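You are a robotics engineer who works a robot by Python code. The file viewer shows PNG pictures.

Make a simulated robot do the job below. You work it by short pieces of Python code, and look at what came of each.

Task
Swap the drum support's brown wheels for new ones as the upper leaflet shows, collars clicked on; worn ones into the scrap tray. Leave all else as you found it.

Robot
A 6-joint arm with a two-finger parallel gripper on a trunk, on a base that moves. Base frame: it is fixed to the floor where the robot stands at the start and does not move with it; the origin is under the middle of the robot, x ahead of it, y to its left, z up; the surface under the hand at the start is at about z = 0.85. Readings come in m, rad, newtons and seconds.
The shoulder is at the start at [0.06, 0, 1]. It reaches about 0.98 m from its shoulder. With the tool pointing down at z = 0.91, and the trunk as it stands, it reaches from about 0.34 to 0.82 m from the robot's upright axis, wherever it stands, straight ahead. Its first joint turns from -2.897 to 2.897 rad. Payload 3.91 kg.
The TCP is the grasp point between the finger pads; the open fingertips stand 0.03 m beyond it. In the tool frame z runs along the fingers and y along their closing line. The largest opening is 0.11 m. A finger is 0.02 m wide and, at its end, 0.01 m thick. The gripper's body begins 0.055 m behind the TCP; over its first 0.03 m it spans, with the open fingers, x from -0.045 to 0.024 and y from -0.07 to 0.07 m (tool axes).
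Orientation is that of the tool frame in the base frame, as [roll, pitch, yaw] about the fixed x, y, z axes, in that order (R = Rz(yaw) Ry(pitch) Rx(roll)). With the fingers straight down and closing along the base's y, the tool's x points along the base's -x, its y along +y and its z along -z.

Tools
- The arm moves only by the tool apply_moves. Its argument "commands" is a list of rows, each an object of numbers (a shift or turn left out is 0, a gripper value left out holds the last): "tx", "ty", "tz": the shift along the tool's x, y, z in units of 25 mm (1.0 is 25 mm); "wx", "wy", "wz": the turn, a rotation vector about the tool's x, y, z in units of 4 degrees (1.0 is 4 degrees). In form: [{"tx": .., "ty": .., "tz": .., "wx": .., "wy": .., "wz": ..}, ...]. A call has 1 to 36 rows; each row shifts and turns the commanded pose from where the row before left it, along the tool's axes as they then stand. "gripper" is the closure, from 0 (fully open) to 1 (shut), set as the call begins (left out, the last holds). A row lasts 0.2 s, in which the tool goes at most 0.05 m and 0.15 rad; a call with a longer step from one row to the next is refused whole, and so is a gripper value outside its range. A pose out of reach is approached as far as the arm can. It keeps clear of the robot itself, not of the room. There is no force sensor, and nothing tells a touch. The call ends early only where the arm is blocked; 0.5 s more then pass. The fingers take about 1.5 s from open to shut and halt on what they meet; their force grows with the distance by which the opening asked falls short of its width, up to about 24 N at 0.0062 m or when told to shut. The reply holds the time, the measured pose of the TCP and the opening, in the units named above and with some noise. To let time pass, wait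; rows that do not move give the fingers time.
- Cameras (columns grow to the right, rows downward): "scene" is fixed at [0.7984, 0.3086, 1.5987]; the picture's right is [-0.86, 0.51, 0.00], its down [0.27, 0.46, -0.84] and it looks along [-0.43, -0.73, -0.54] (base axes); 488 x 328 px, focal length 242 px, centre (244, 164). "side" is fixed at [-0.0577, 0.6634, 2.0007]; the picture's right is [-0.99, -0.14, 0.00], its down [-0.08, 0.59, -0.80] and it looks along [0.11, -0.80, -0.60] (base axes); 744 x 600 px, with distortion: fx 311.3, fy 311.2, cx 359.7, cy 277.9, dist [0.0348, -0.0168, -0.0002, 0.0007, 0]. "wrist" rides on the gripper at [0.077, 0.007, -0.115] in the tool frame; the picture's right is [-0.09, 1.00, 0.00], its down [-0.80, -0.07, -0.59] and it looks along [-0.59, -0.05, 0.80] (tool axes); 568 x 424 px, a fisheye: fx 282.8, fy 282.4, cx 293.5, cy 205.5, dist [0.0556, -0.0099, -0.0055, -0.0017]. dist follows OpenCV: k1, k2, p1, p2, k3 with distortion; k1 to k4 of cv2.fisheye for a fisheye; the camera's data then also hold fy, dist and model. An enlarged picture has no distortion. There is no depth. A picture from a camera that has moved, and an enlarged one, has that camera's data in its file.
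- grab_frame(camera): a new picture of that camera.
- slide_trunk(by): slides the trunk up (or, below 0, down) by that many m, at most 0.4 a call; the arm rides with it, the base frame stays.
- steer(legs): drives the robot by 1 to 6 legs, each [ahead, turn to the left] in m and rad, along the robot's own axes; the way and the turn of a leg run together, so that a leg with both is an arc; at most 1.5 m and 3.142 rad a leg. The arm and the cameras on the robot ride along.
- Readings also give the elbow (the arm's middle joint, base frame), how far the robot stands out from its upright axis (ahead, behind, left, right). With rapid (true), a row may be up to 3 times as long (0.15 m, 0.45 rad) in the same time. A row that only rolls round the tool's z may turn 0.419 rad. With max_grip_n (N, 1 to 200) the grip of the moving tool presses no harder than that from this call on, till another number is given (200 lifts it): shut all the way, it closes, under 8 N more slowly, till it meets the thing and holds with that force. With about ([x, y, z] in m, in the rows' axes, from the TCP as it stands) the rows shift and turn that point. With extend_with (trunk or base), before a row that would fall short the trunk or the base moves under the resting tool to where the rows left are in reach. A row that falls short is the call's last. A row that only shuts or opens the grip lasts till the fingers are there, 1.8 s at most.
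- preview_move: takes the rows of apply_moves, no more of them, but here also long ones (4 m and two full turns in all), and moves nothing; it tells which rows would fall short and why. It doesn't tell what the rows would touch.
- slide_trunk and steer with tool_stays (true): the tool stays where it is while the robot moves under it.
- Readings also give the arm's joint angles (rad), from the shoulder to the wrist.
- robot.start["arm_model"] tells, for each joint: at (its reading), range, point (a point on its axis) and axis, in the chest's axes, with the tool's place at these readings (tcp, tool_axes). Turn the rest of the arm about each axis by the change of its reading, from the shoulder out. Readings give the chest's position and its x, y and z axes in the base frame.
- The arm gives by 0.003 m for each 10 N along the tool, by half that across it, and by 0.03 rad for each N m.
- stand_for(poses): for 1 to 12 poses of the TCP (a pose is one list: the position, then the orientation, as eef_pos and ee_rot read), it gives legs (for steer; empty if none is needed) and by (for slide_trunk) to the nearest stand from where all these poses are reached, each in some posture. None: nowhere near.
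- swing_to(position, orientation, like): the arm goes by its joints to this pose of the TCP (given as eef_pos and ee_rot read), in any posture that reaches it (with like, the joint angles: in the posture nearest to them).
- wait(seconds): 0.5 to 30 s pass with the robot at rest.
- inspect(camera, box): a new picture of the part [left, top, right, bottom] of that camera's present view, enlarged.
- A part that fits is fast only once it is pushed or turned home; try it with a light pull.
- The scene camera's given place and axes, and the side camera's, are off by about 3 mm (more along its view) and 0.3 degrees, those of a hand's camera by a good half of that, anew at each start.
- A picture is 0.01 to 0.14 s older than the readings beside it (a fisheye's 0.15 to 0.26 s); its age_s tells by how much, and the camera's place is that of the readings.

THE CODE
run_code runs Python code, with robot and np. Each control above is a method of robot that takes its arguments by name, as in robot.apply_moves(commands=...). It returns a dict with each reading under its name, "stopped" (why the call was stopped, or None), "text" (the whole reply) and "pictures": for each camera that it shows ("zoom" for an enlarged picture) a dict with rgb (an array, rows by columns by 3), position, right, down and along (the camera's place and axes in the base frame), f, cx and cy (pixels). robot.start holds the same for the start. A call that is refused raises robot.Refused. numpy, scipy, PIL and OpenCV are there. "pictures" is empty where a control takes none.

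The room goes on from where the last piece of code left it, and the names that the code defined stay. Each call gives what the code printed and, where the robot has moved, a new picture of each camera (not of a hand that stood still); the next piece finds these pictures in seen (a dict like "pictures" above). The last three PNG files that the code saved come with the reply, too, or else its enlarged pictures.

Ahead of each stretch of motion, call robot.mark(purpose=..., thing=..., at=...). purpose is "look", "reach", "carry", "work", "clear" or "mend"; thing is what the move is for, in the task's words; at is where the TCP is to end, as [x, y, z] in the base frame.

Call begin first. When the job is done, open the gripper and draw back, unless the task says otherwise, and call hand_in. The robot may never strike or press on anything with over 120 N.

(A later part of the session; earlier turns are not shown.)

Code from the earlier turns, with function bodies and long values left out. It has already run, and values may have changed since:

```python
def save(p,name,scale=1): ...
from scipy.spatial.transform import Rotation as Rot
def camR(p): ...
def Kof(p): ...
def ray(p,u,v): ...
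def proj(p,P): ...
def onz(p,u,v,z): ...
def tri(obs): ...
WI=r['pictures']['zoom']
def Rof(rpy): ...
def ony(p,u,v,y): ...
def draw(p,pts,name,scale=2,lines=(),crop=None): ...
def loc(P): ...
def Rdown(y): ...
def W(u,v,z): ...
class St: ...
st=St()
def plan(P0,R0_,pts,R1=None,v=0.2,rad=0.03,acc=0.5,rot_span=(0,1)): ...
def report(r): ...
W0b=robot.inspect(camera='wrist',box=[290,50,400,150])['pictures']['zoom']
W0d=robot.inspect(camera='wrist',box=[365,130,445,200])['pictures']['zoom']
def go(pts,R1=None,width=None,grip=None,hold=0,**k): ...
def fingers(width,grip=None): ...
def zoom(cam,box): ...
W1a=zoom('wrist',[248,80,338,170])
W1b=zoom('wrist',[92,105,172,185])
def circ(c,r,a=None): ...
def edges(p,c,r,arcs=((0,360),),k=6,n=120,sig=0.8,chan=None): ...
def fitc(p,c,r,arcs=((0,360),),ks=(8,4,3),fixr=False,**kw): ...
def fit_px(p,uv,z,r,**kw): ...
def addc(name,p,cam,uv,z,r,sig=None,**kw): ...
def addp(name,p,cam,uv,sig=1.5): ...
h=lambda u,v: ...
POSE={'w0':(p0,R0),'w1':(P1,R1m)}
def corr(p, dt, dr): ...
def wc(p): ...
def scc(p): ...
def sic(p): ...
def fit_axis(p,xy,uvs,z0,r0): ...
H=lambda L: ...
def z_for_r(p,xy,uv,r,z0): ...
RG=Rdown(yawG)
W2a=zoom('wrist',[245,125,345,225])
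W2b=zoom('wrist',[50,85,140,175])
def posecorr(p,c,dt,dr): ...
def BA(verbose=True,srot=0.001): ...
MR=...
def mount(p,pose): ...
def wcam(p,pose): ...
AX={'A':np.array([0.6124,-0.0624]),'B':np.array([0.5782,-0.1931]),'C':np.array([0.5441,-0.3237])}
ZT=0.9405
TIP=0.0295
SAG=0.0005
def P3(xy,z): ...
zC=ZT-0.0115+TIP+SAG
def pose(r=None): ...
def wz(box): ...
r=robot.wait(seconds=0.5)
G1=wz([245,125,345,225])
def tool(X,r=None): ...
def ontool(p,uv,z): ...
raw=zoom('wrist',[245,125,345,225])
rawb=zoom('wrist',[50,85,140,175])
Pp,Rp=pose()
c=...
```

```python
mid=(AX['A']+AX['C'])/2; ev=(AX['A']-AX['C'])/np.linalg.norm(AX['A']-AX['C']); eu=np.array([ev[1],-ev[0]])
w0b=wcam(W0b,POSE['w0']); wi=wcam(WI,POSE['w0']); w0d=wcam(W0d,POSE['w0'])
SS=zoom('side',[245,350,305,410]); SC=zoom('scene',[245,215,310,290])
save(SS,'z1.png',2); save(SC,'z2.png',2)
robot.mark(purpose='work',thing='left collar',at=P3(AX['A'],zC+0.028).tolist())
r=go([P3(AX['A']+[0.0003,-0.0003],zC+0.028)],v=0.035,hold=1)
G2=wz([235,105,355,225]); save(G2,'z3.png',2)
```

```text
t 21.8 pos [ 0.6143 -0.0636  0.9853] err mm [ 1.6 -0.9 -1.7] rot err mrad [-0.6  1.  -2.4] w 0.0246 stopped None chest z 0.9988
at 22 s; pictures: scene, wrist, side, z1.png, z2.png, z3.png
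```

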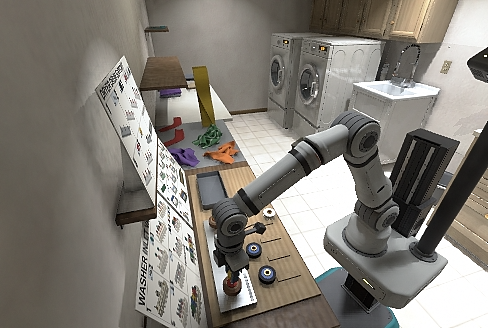

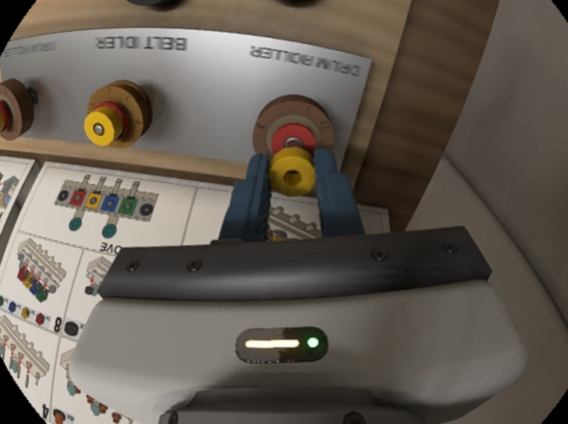

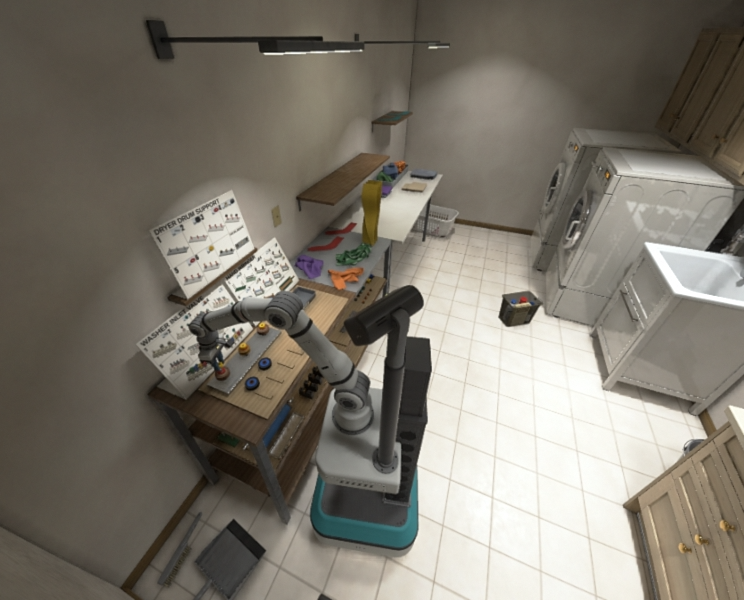

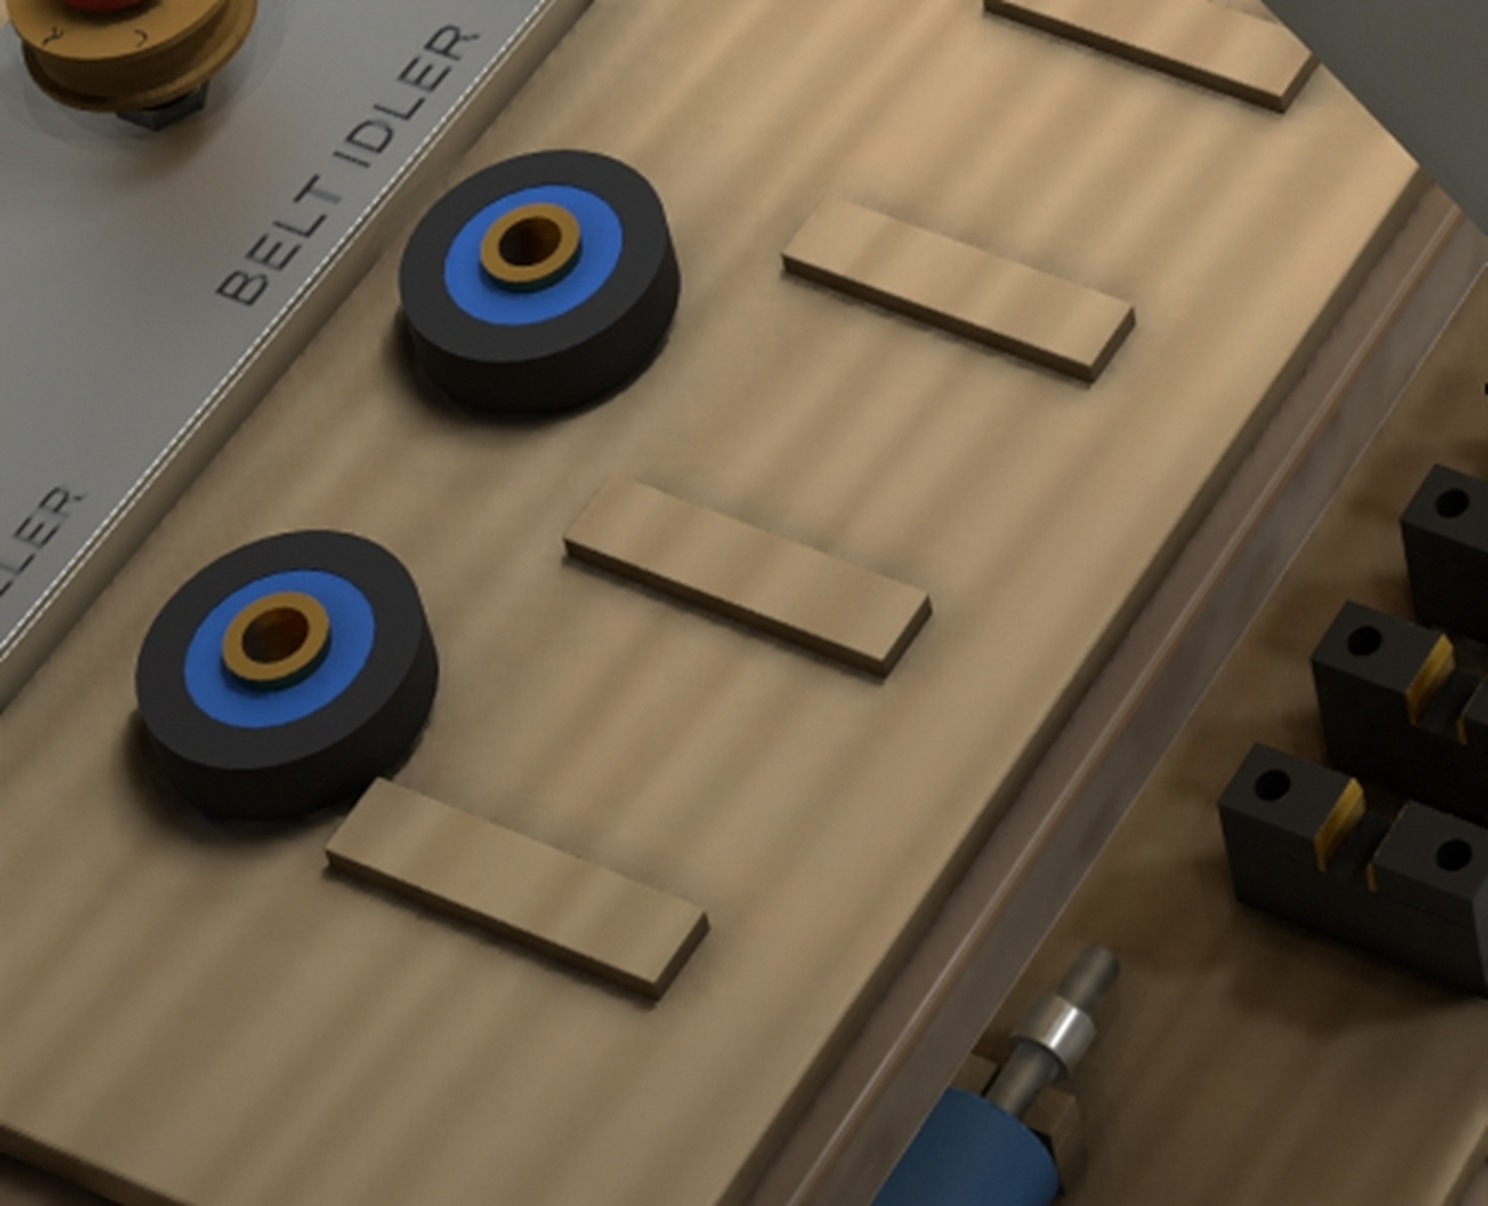

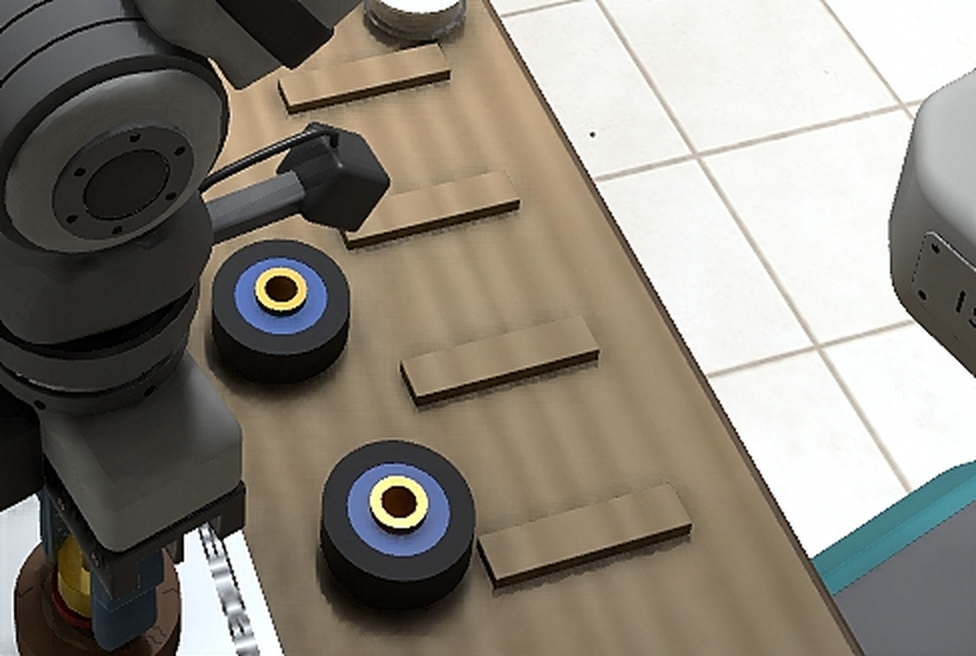

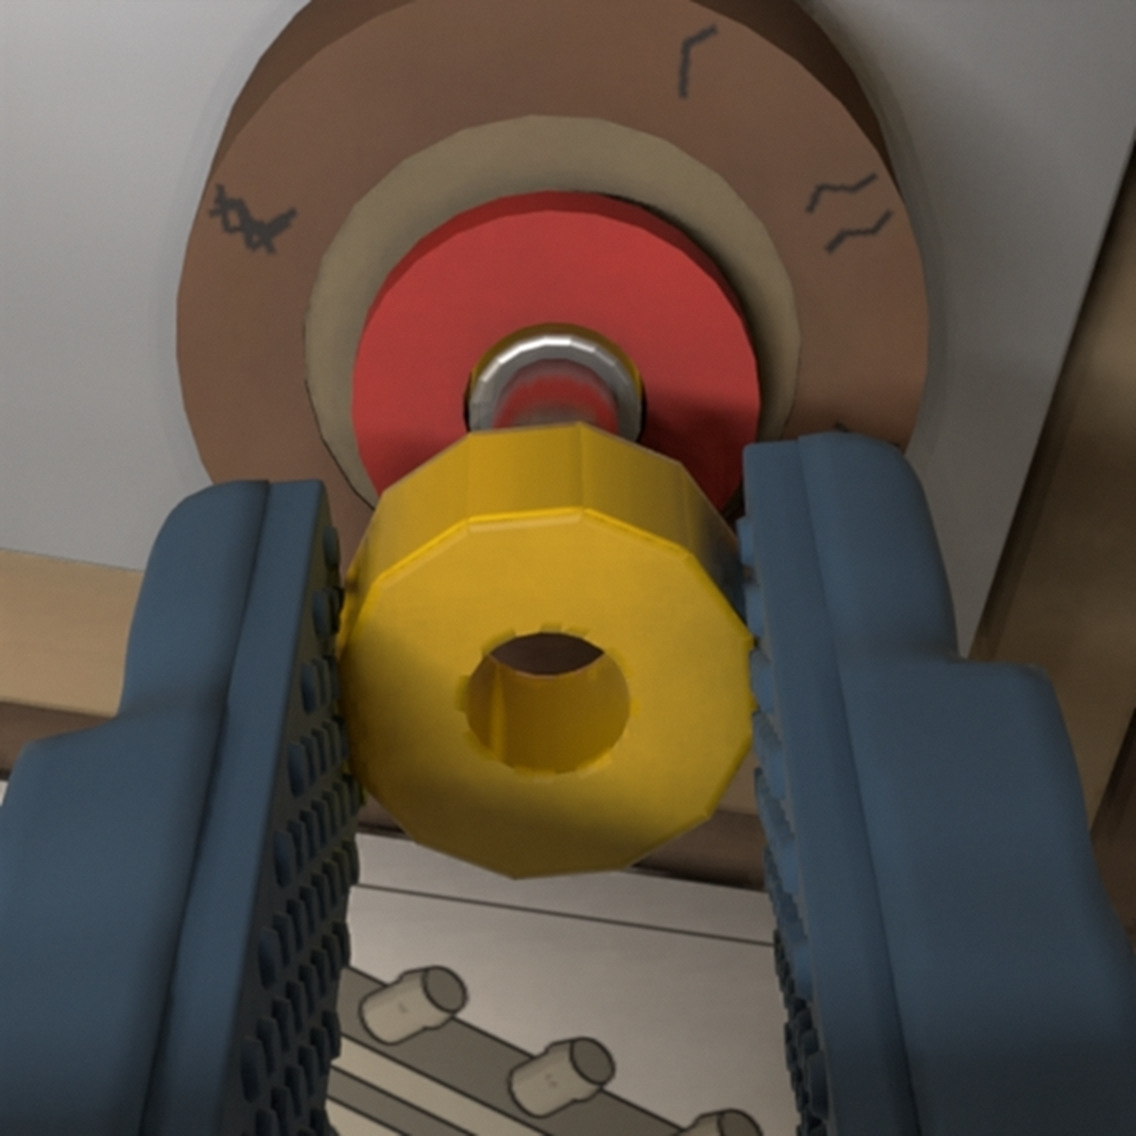

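```python
ss=sic(SS); sc_=scc(SC)
pts=dict(s3_in_l=[(w0b,350,499),(ss,*h(620,474))],s3_in_r=[(w0b,412,507),(ss,*h(564,539)),(sc_,*h(415,397))],s3_out_r=[(w0b,527,190),(ss,*h(883,665)),(sc_,*h(598,349))],
 s3_out_l=[(w0b,457,178),(ss,*h(928,596))],s2_in_r=[(w0b,122,460),(ss,*h(782,255))],s2_out_r=[(w0b,194,126),(ss,*h(1089,368)),(sc_,*h(519,199))],s2_out_l=[(w0b,118,112),(ss,*h(1131,306))],
 s1_out_r=[(wi,*h(863,504)),(ss,*h(1281,97)),(sc_,*h(449,68))],s1_in_r=[(wi,*h(820,1083)),(sc_,*h(290,106))],s4_in_r=[(w0d,450,209),(ss,*h(325,851)),(sc_,*h(495,580))],
 s3_base=[(ss,*h(884,681)),(sc_,*h(599,358))])
for n,o in pts.items():
    X,e=tri(o);print(n,X,e,loc(X))
def inhand(p,uv,ztool,r,**kw):
    Pp,Rp=pose(); q=dict(p); q['position']=RG@Rp.T@(np.array(p['position'])-Pp); q['right'],q['down'],q['along']=camR(p)@Rp@RG.T
    c,rr,e,n=fit_px(q,uv,-ztool,r,**kw); return RG.T@c,rr,e,n
for z in (0.0174,0.018,0.019): print(inhand(G2,h(548,702),z,0.005))
print(fit_px(G2,h(556,400),0.9271,0.015,arcs=((80,280),),ks=(6,3)))
```

```text
s3_in_l [ 0.4444 -0.1155  0.8687] [0.0007, 0.0007] [-0.1491  0.0411  0.8687]
s3_in_r [ 0.4498 -0.0989  0.8678] [0.0007, 0.0002, 0.0008] [-0.1481  0.0586  0.8678]
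s3_out_r [ 0.3729 -0.0792  0.8673] [0.0002, 0.0007, 0.0008] [-0.2275  0.0582  0.8673]
s3_out_l [ 0.3689 -0.0957  0.8674] [0.0002, 0.0002] [-0.2272  0.0412  0.8674]
s2_in_r [ 0.4295 -0.1759  0.8679] [0.0, 0.0] [-0.1482 -0.021   0.8679]
s2_out_r [ 0.3529 -0.1565  0.8679] [0.0003, 0.0007, 0.0006] [-0.2273 -0.0217  0.8679]
s2_out_l [ 0.3488 -0.1735  0.8671] [0.0005, 0.0005] [-0.2269 -0.0392  0.8671]
s1_out_r [ 0.3327 -0.2339  0.8681] [0.0005, 0.0006, 0.001] [-0.2272 -0.1016  0.8681]
s1_in_r [ 0.4093 -0.2534  0.8678] [0.0001, 0.0001] [-0.1482 -0.1011  0.8678]
s4_in_r [ 0.4699 -0.0215  0.8677] [0.0005, 0.0004, 0.0006] [-0.1482  0.1386  0.8677]
s3_base [ 0.373  -0.0781  0.8632] [0.0006, 0.0006] [-0.2277  0.0593  0.8632]
(array([-0.0007, -0.0001,  0.0174]), np.float64(0.004924348005768767), 0.22, 114)
(array([-0.0011, -0.0001,  0.018 ]), np.float64(0.004946777771242743), 0.22, 114)
(array([-0.0017, -0.0001,  0.019 ]), np.float64(0.004984160230493244), 0.22, 114)
(array([ 0.6129, -0.063 ,  0.9271]), np.float64(0.014583889256645178), 0.28, 49)
at 22 s; pictures: none, as the robot has not moved
```

```python
ZS=0.8678
PARK={('A','c'):W(-0.208,0.050,0)[:2],('A','w'):W(-0.168,0.050,0)[:2],('B','c'):W(-0.208,-0.030,0)[:2],('B','w'):W(-0.168,-0.030,0)[:2],('C','c'):W(-0.208,-0.110,0)[:2],('C','w'):W(-0.168,-0.110,0)[:2]}
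t=P3(PARK['A','c']-[0.001,0],ZS+0.030+0.0003)
robot.mark(purpose='carry',thing='left collar',at=t.tolist())
r=go([P3(AX['A']*0.7+0.3*t[:2],0.988),t+[0,0,0.05],t+[0,0,0.008],t],v=[0.2,0.2,0.12,0.03],rad=[0.04,0.04,0.002],hold=1)
G=wz([225,95,365,225]); save(G,'z1.png',2); save(zoom('scene',[255,235,305,280]),'z2.png',2)
print(inhand(G,proj(G,pose()[0]+pose()[1]@[-0.001,0,0.018])[0],0.018,0.005))
```

```text
t 24.2 pos [ 0.3888 -0.0923  0.8992] err mm [ 0.1 -0.2  1.1] rot err mrad [ 0.6  1.  -0.4] w 0.0246 stopped None chest z 0.9988
(array([-0.0011, -0.0001,  0.018 ]), np.float64(0.004972900725308129), 0.17, 108)
at 24 s; pictures: scene, wrist, side, z1.png, z2.png
```

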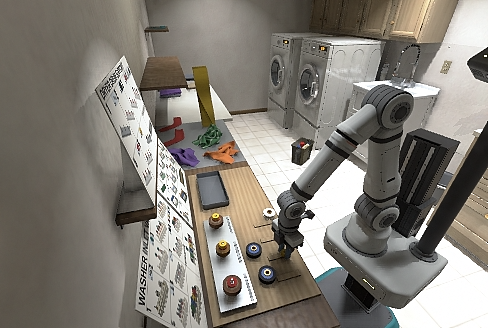

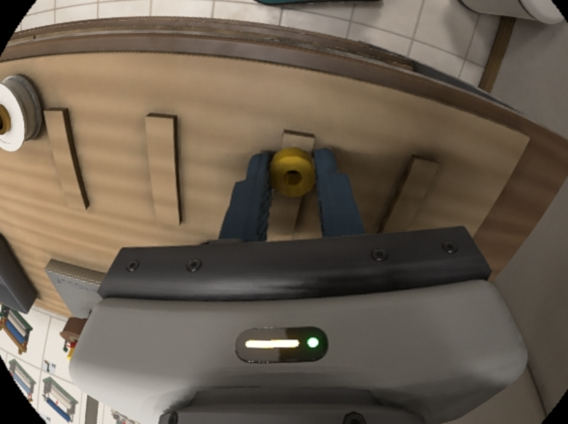

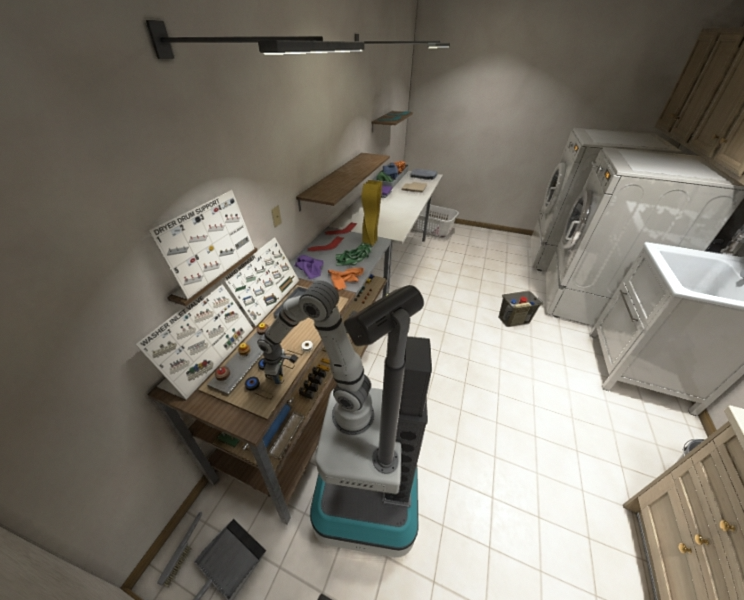

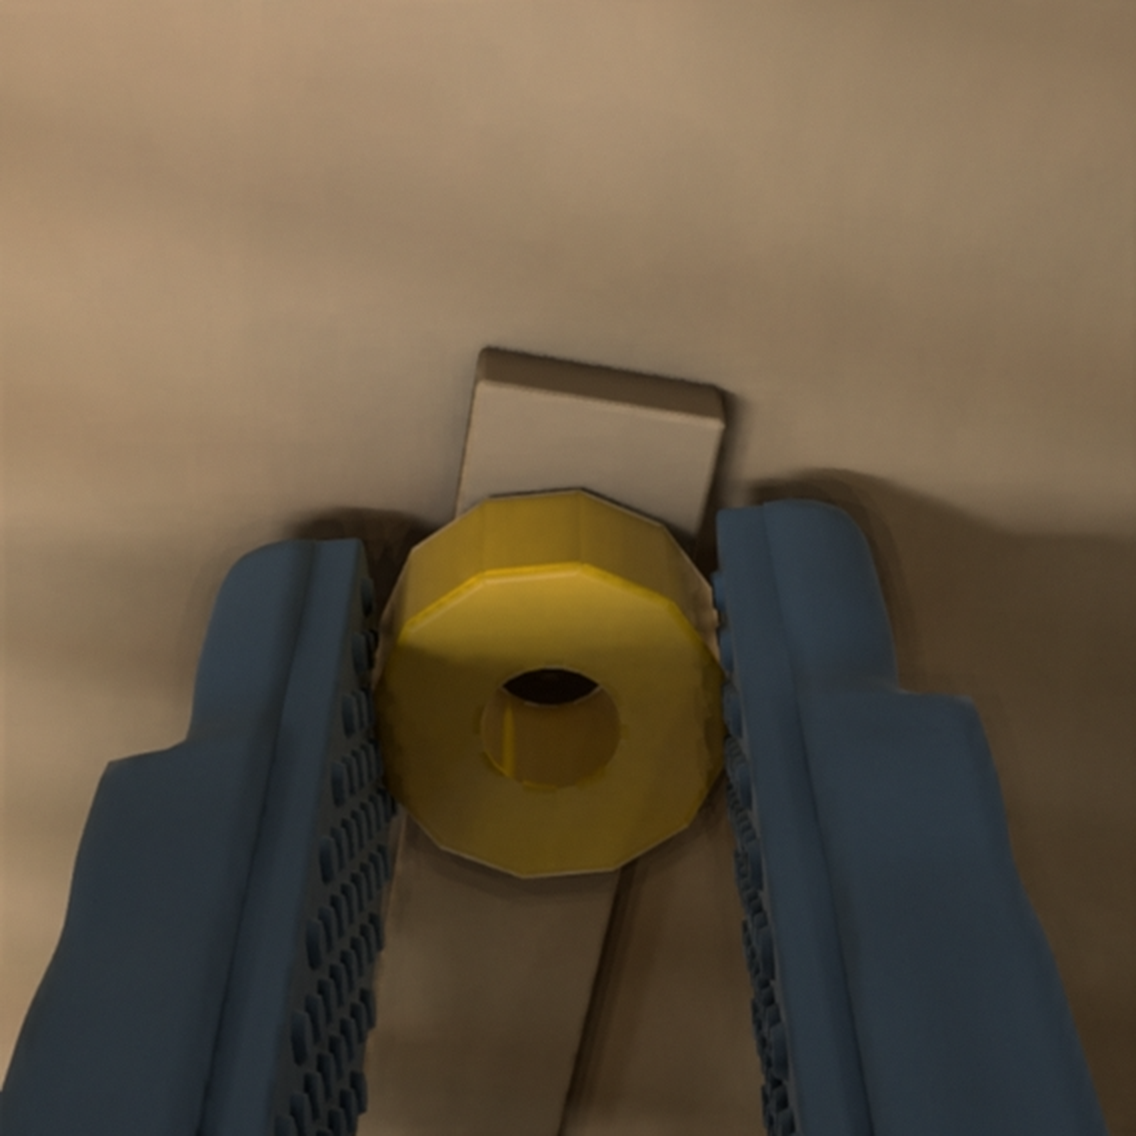

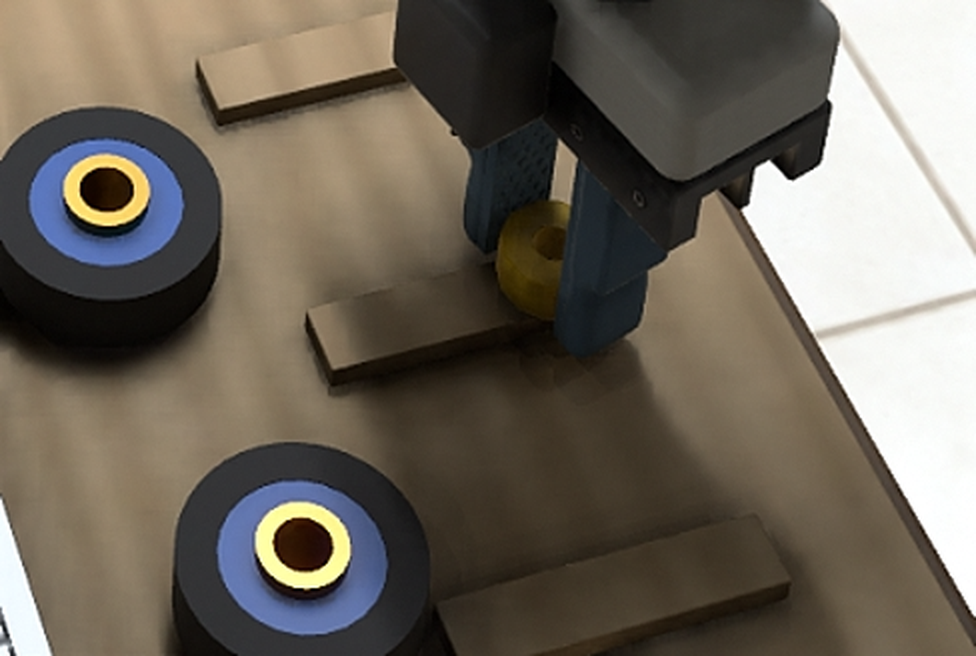

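```python
for z in (0.8678,0.869): print(loc(onz(G,*h(478,381),z)),loc(onz(G,*h(725,423),z)))
LOG={}
LOG['A','c']=pose()[0]+pose()[1]@np.array([-0.0011,-0.0001,0.018])
robot.mark(purpose='clear',thing='left collar',at=(st.P+[0,0,0.04]).tolist())
r=fingers(0.044)
zW=0.9215+TIP
t=P3(AX['A']+[0.0003,-0.0003],zW)
robot.mark(purpose='reach',thing='left washer',at=t.tolist())
r=go([st.P+[0,0,0.06],P3(t[:2]*0.7+0.3*st.P[:2],0.992),P3(t[:2],0.992),t+[0,0,0.012],t],v=[0.12,0.2,0.2,0.1,0.04],rad=[0.035,0.03,0.018,0.002],hold=1)
G=wz([235,105,355,225]); save(G,'z1.png',2); save(zoom('side',[205,352,240,387]),'z2.png');save(zoom('scene',[255,235,305,280]),'z3.png',1)
c=fitc(G,P3(AX['A'],0.9271),0.0148,ks=(12,6,3),chan=(-1,1,0)); print(c,tool(c[0])*1e3)
```

```text
[-0.2269  0.0412  0.8678] [-0.227   0.059   0.8678]
[-0.2274  0.0411  0.869 ] [-0.2274  0.0588  0.869 ]
t 25.0 pos [ 0.3892 -0.0934  0.8984] err mm [ 0.5 -1.3  0.3] rot err mrad [ 0.6  1.  -0.4] w 0.0443 stopped None chest z 0.9987
t 27.8 pos [ 0.613  -0.0639  0.951 ] err mm [ 0.3 -1.2  0. ] rot err mrad [ 0.6  1.  -0.4] w 0.0443 stopped None chest z 0.9987
(array([ 0.6118, -0.0639,  0.9271]), np.float64(0.015215573326412673), 0.8626525597404746, 78) [ 1.1822  0.0142 23.9012]
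at 28 s; pictures: scene, wrist, side, z1.png, z2.png, z3.png
```

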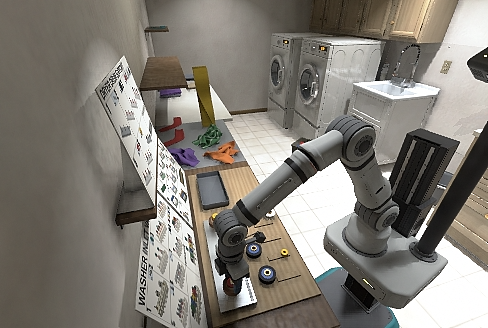

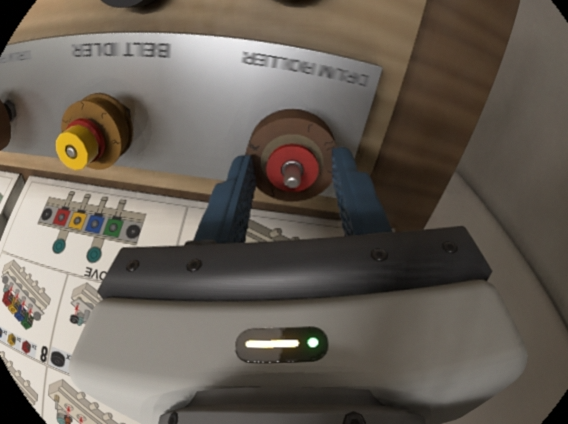

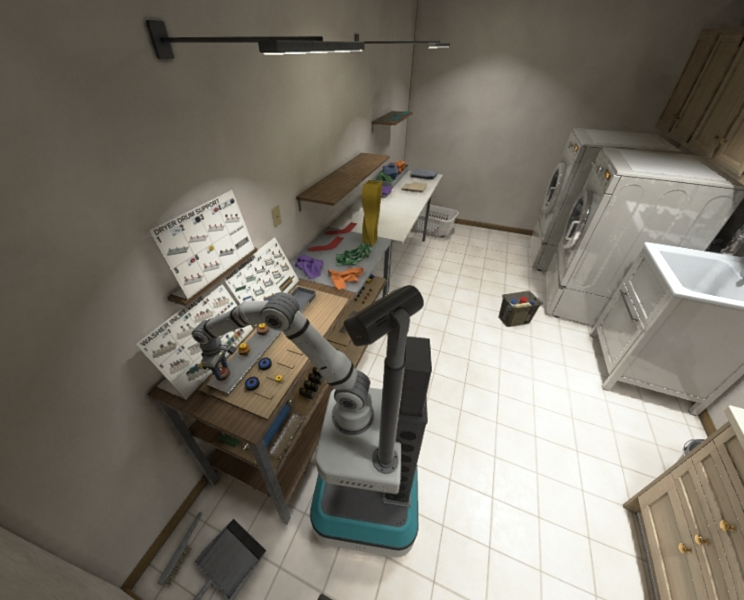

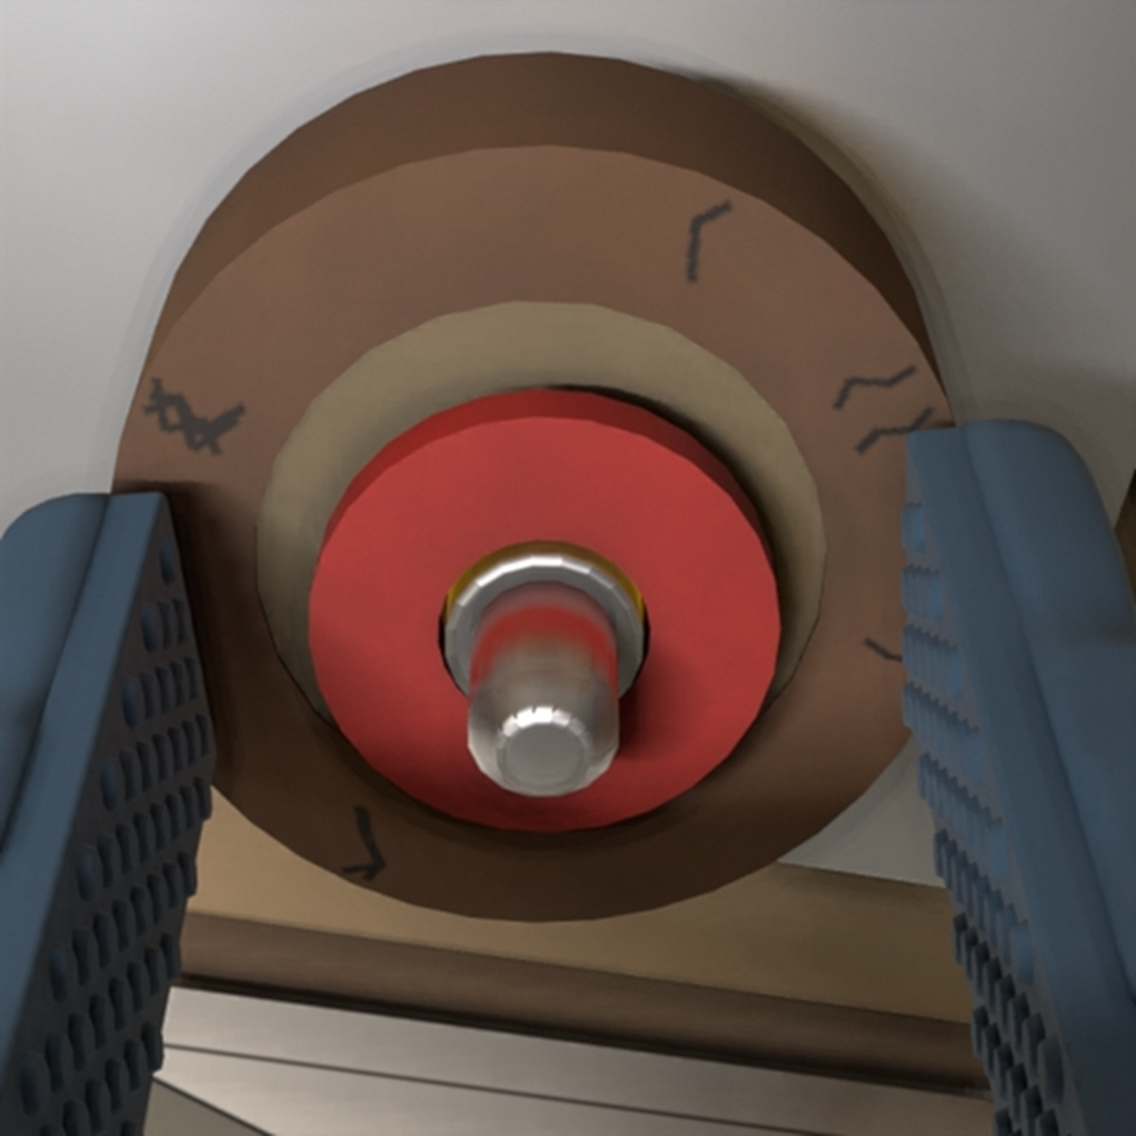

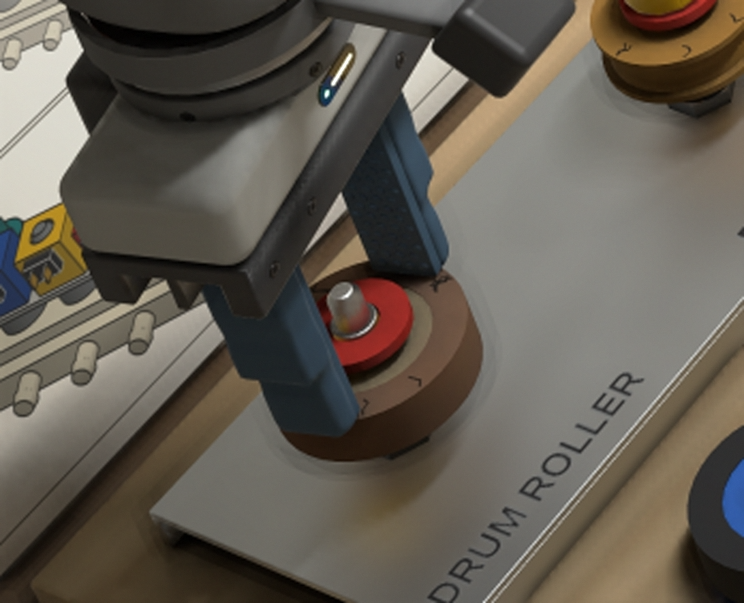

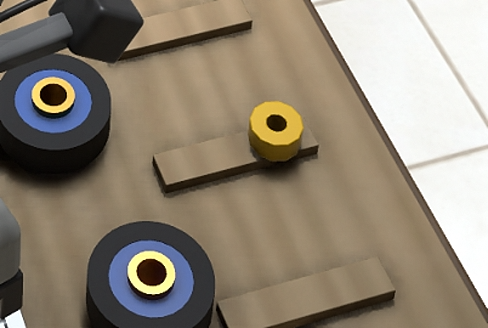

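```python
def rpose(r=None):
    r=r or st.last; return np.array(r['eef_pos']),Rof(r['ee_rot'])
def pose(r=None): return st.P-np.array([0,0,0.0003]),st.R
G=wz([235,105,355,225])
c=fitc(G,P3(AX['A'],0.9271),0.0148,arcs=((-95,95),),ks=(10,5,3),chan=(-1,1,0)); print(c)
c=fitc(G,c[0],c[1],ks=(3,3),chan=(-1,0,0)); print(c,tool(c[0])*1e3)
cw=fitc(G,P3(AX['A'],0.9192),0.0285,arcs=((-40,40),(110,250)),ks=(10,5,3)); print(cw)
tipc=fit_px(G,h(542,752),ZT+0.0005,0.0022,ks=(3,2)); print(tipc)
draw(G,[],'z1.png',2,[circ(*c[:2]),circ(*cw[:2]),circ(*tipc[:2]),circ(P3(c[0],0.9365),0.0045),circ(P3(c[0],0.927),0.006)])
```

```text
(array([ 0.6121, -0.0629,  0.9271]), np.float64(0.014493680550473977), 0.17684261711783583, 63)
(array([ 0.6122, -0.0629,  0.9271]), np.float64(0.014461910936054133), 0.170073618661233, 120) [ 0.5181 -0.1642 23.6   ]
(array([ 0.612 , -0.0631,  0.9192]), np.float64(0.02751736054614838), 0.1780439493631878, 69)
(array([ 0.6121, -0.0629,  0.941 ]), np.float64(0.0021371690817325885), 0.48, 107)
at 28 s; pictures: z1.png
```

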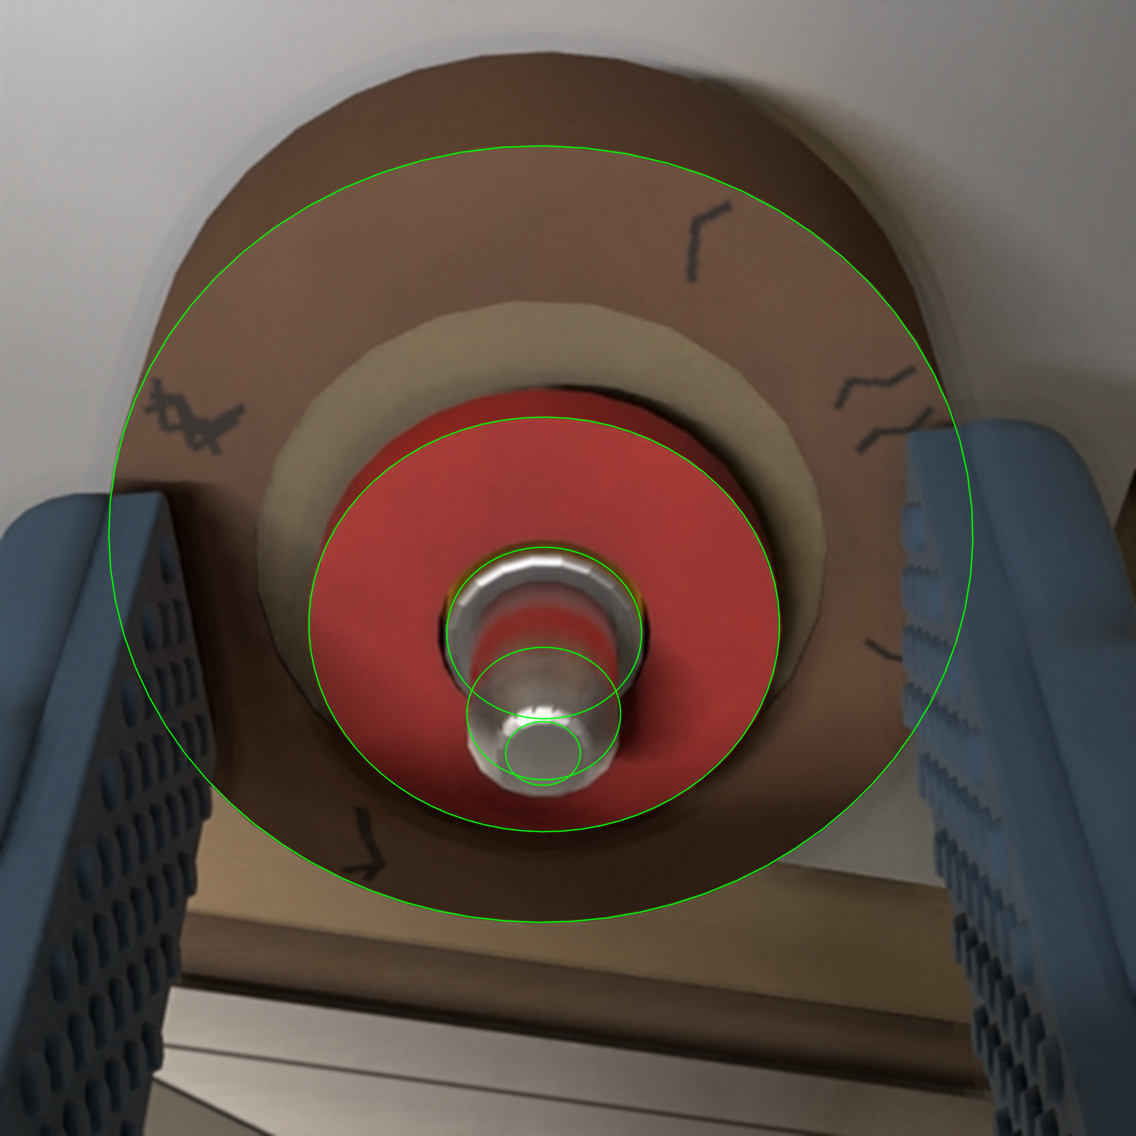

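```python
r=fingers(0.0)
assert 0.025<r['gripper_width']<0.031
t=P3(PARK['A','w']+[0.0005,0],ZS+0.0276+0.0003)
robot.mark(purpose='carry',thing='left washer',at=t.tolist())
s=st.P.copy()
r=go([s+[0,0,0.008],s+[0,0,0.045],P3(s[:2]*0.6+0.4*t[:2],0.99),t+[0,0,0.06],t+[0,0,0.008],t],v=[0.03,0.08,0.2,0.2,0.12,0.03],rad=[0.002,0.018,0.03,0.035,0.002],hold=1)
G=wz([225,95,365,225]); save(G,'z1.png',2); save(zoom('scene',[255,235,305,280]),'z2.png',2)
c=fitc(G,st.P+[-0.0005,0,-0.0239],0.01447,ks=(8,4,3),chan=(-1,0,0),arcs=((-45,45),(105,225)));print(c,tool(c[0])*1e3)
```

```text
t 28.5 pos [ 0.6133 -0.0639  0.9509] err mm [ 0.6 -1.2 -0.1] rot err mrad [ 0.6  1.  -0.4] w 0.0283 stopped None chest z 0.9988
t 31.2 pos [ 0.4283 -0.1045  0.8945] err mm [-0.6 -2.3 -1.2] rot err mrad [ 0.6 -1.  -0.4] w 0.0283 stopped None chest z 0.9988
(array([ 0.4287, -0.102 ,  0.8718]), np.float64(0.013824778288750887), 0.25936191351213156, 36) [ 0.1756  0.2396 23.6   ]
at 31 s; pictures: scene, wrist, side, z1.png, z2.png
```

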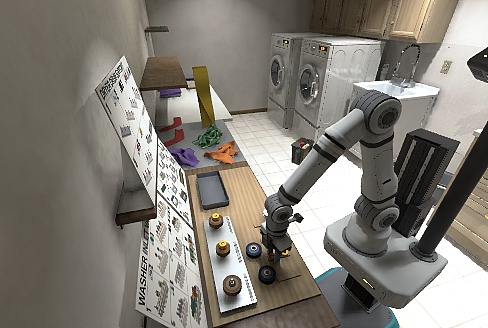

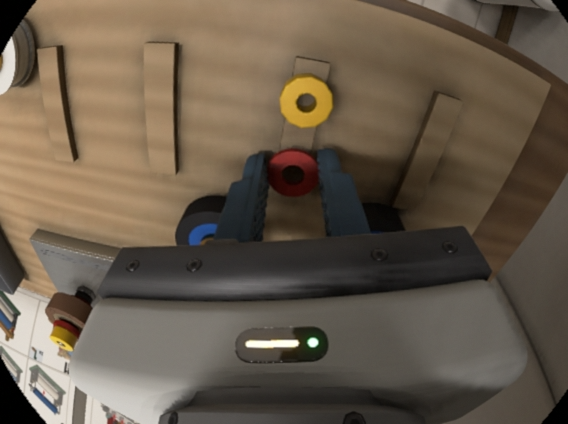

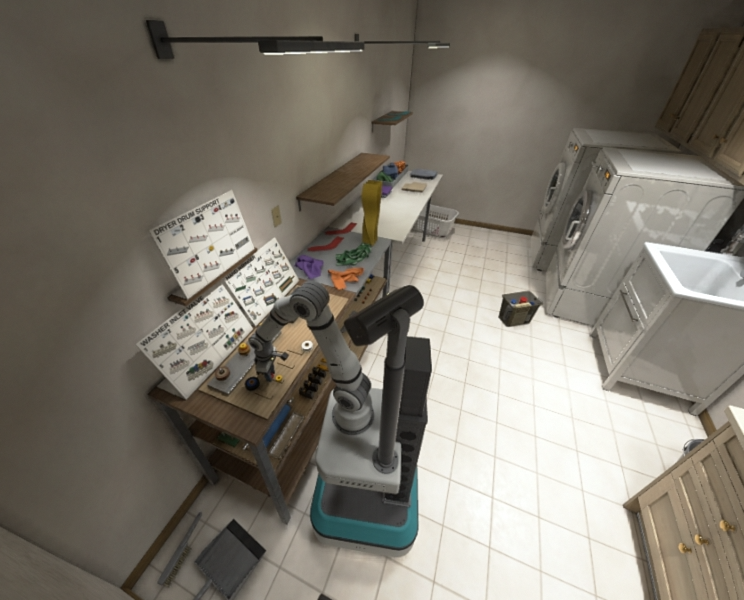

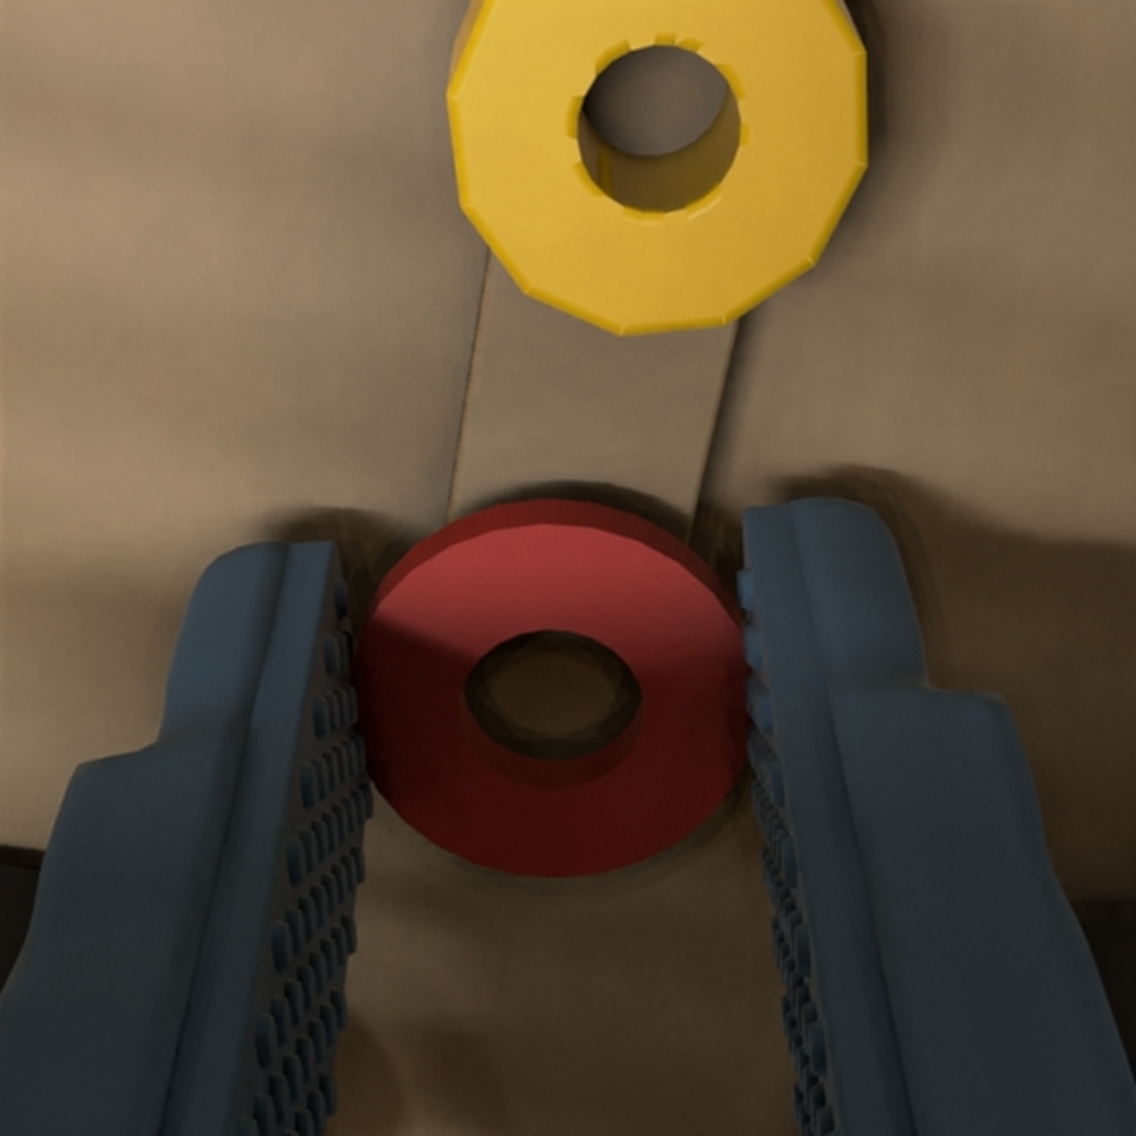

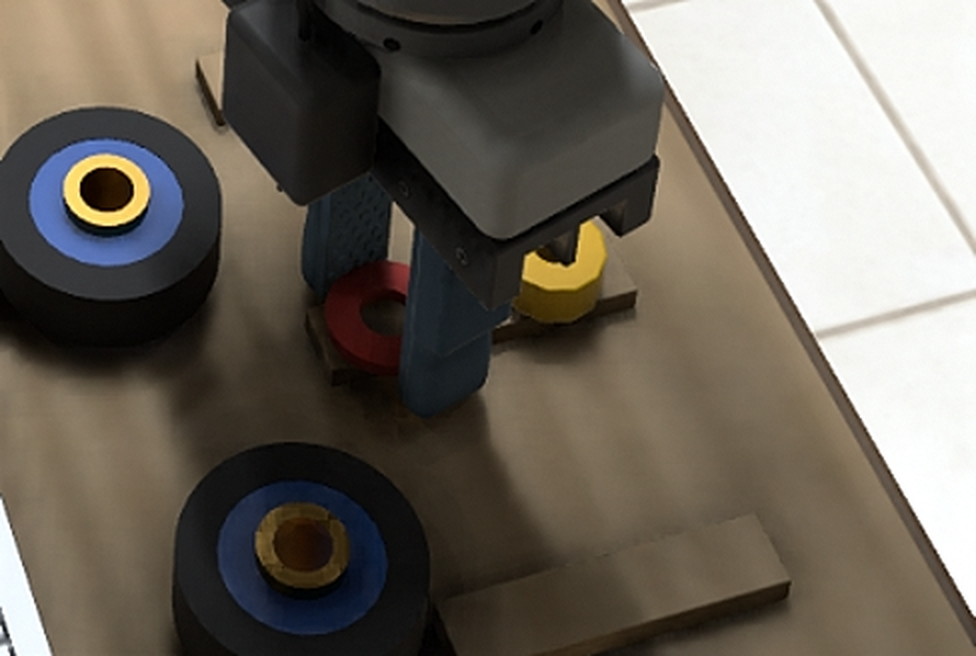

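```python
GC=wz([265,60,350,145]); save(GC,'z1.png',2)
RC=0.01272
def fit_z(p,c,R,**kw):
    c,r,e,n=fitc(p,c,R,**kw); o=np.array(p['position']); return o+(c-o)*R/r,round(e,2),n
print('ref',fitc(wcam(W2a,POSE['w2']),P3(AX['A'],ZT),0.0127,ks=(8,6,6)))
c=fitc(GC,P3(PARK['A','c'],0.8798),0.0127,ks=(20,10,6,6)); print(c); print(fit_z(GC,c[0],RC,ks=(6,6)))
cb=fitc(GC,c[0],0.005,ks=(4,3)); print(cb)
c2=fit_px(G,h(555,700),st.P[2]-0.0239,0.01447,ks=(4,3,3),arcs=((-55,35),(110,220)));print(c2,tool(c2[0])*1e3)
draw(G,[],'z2.png',2,[circ(*c2[:2])])
```

```text
ref (array([ 0.6123, -0.0624,  0.9405]), np.float64(0.012735409862672643), 1.060233639502986, 120)
(array([ 0.3885, -0.0925,  0.8798]), np.float64(0.012262325298945817), 1.1451943238165962, 119)
(array([ 0.3897, -0.0924,  0.8754]), 1.29, 115)
(array([ 0.3885, -0.0926,  0.8798]), np.float64(0.0047935026918426065), 0.13066788237860225, 120)
(array([ 0.4311, -0.102 ,  0.8718]), np.float64(0.014281051094447652), 0.49, 37) [-2.2208  0.1813 23.6   ]
at 31 s; pictures: z1.png, z2.png
```

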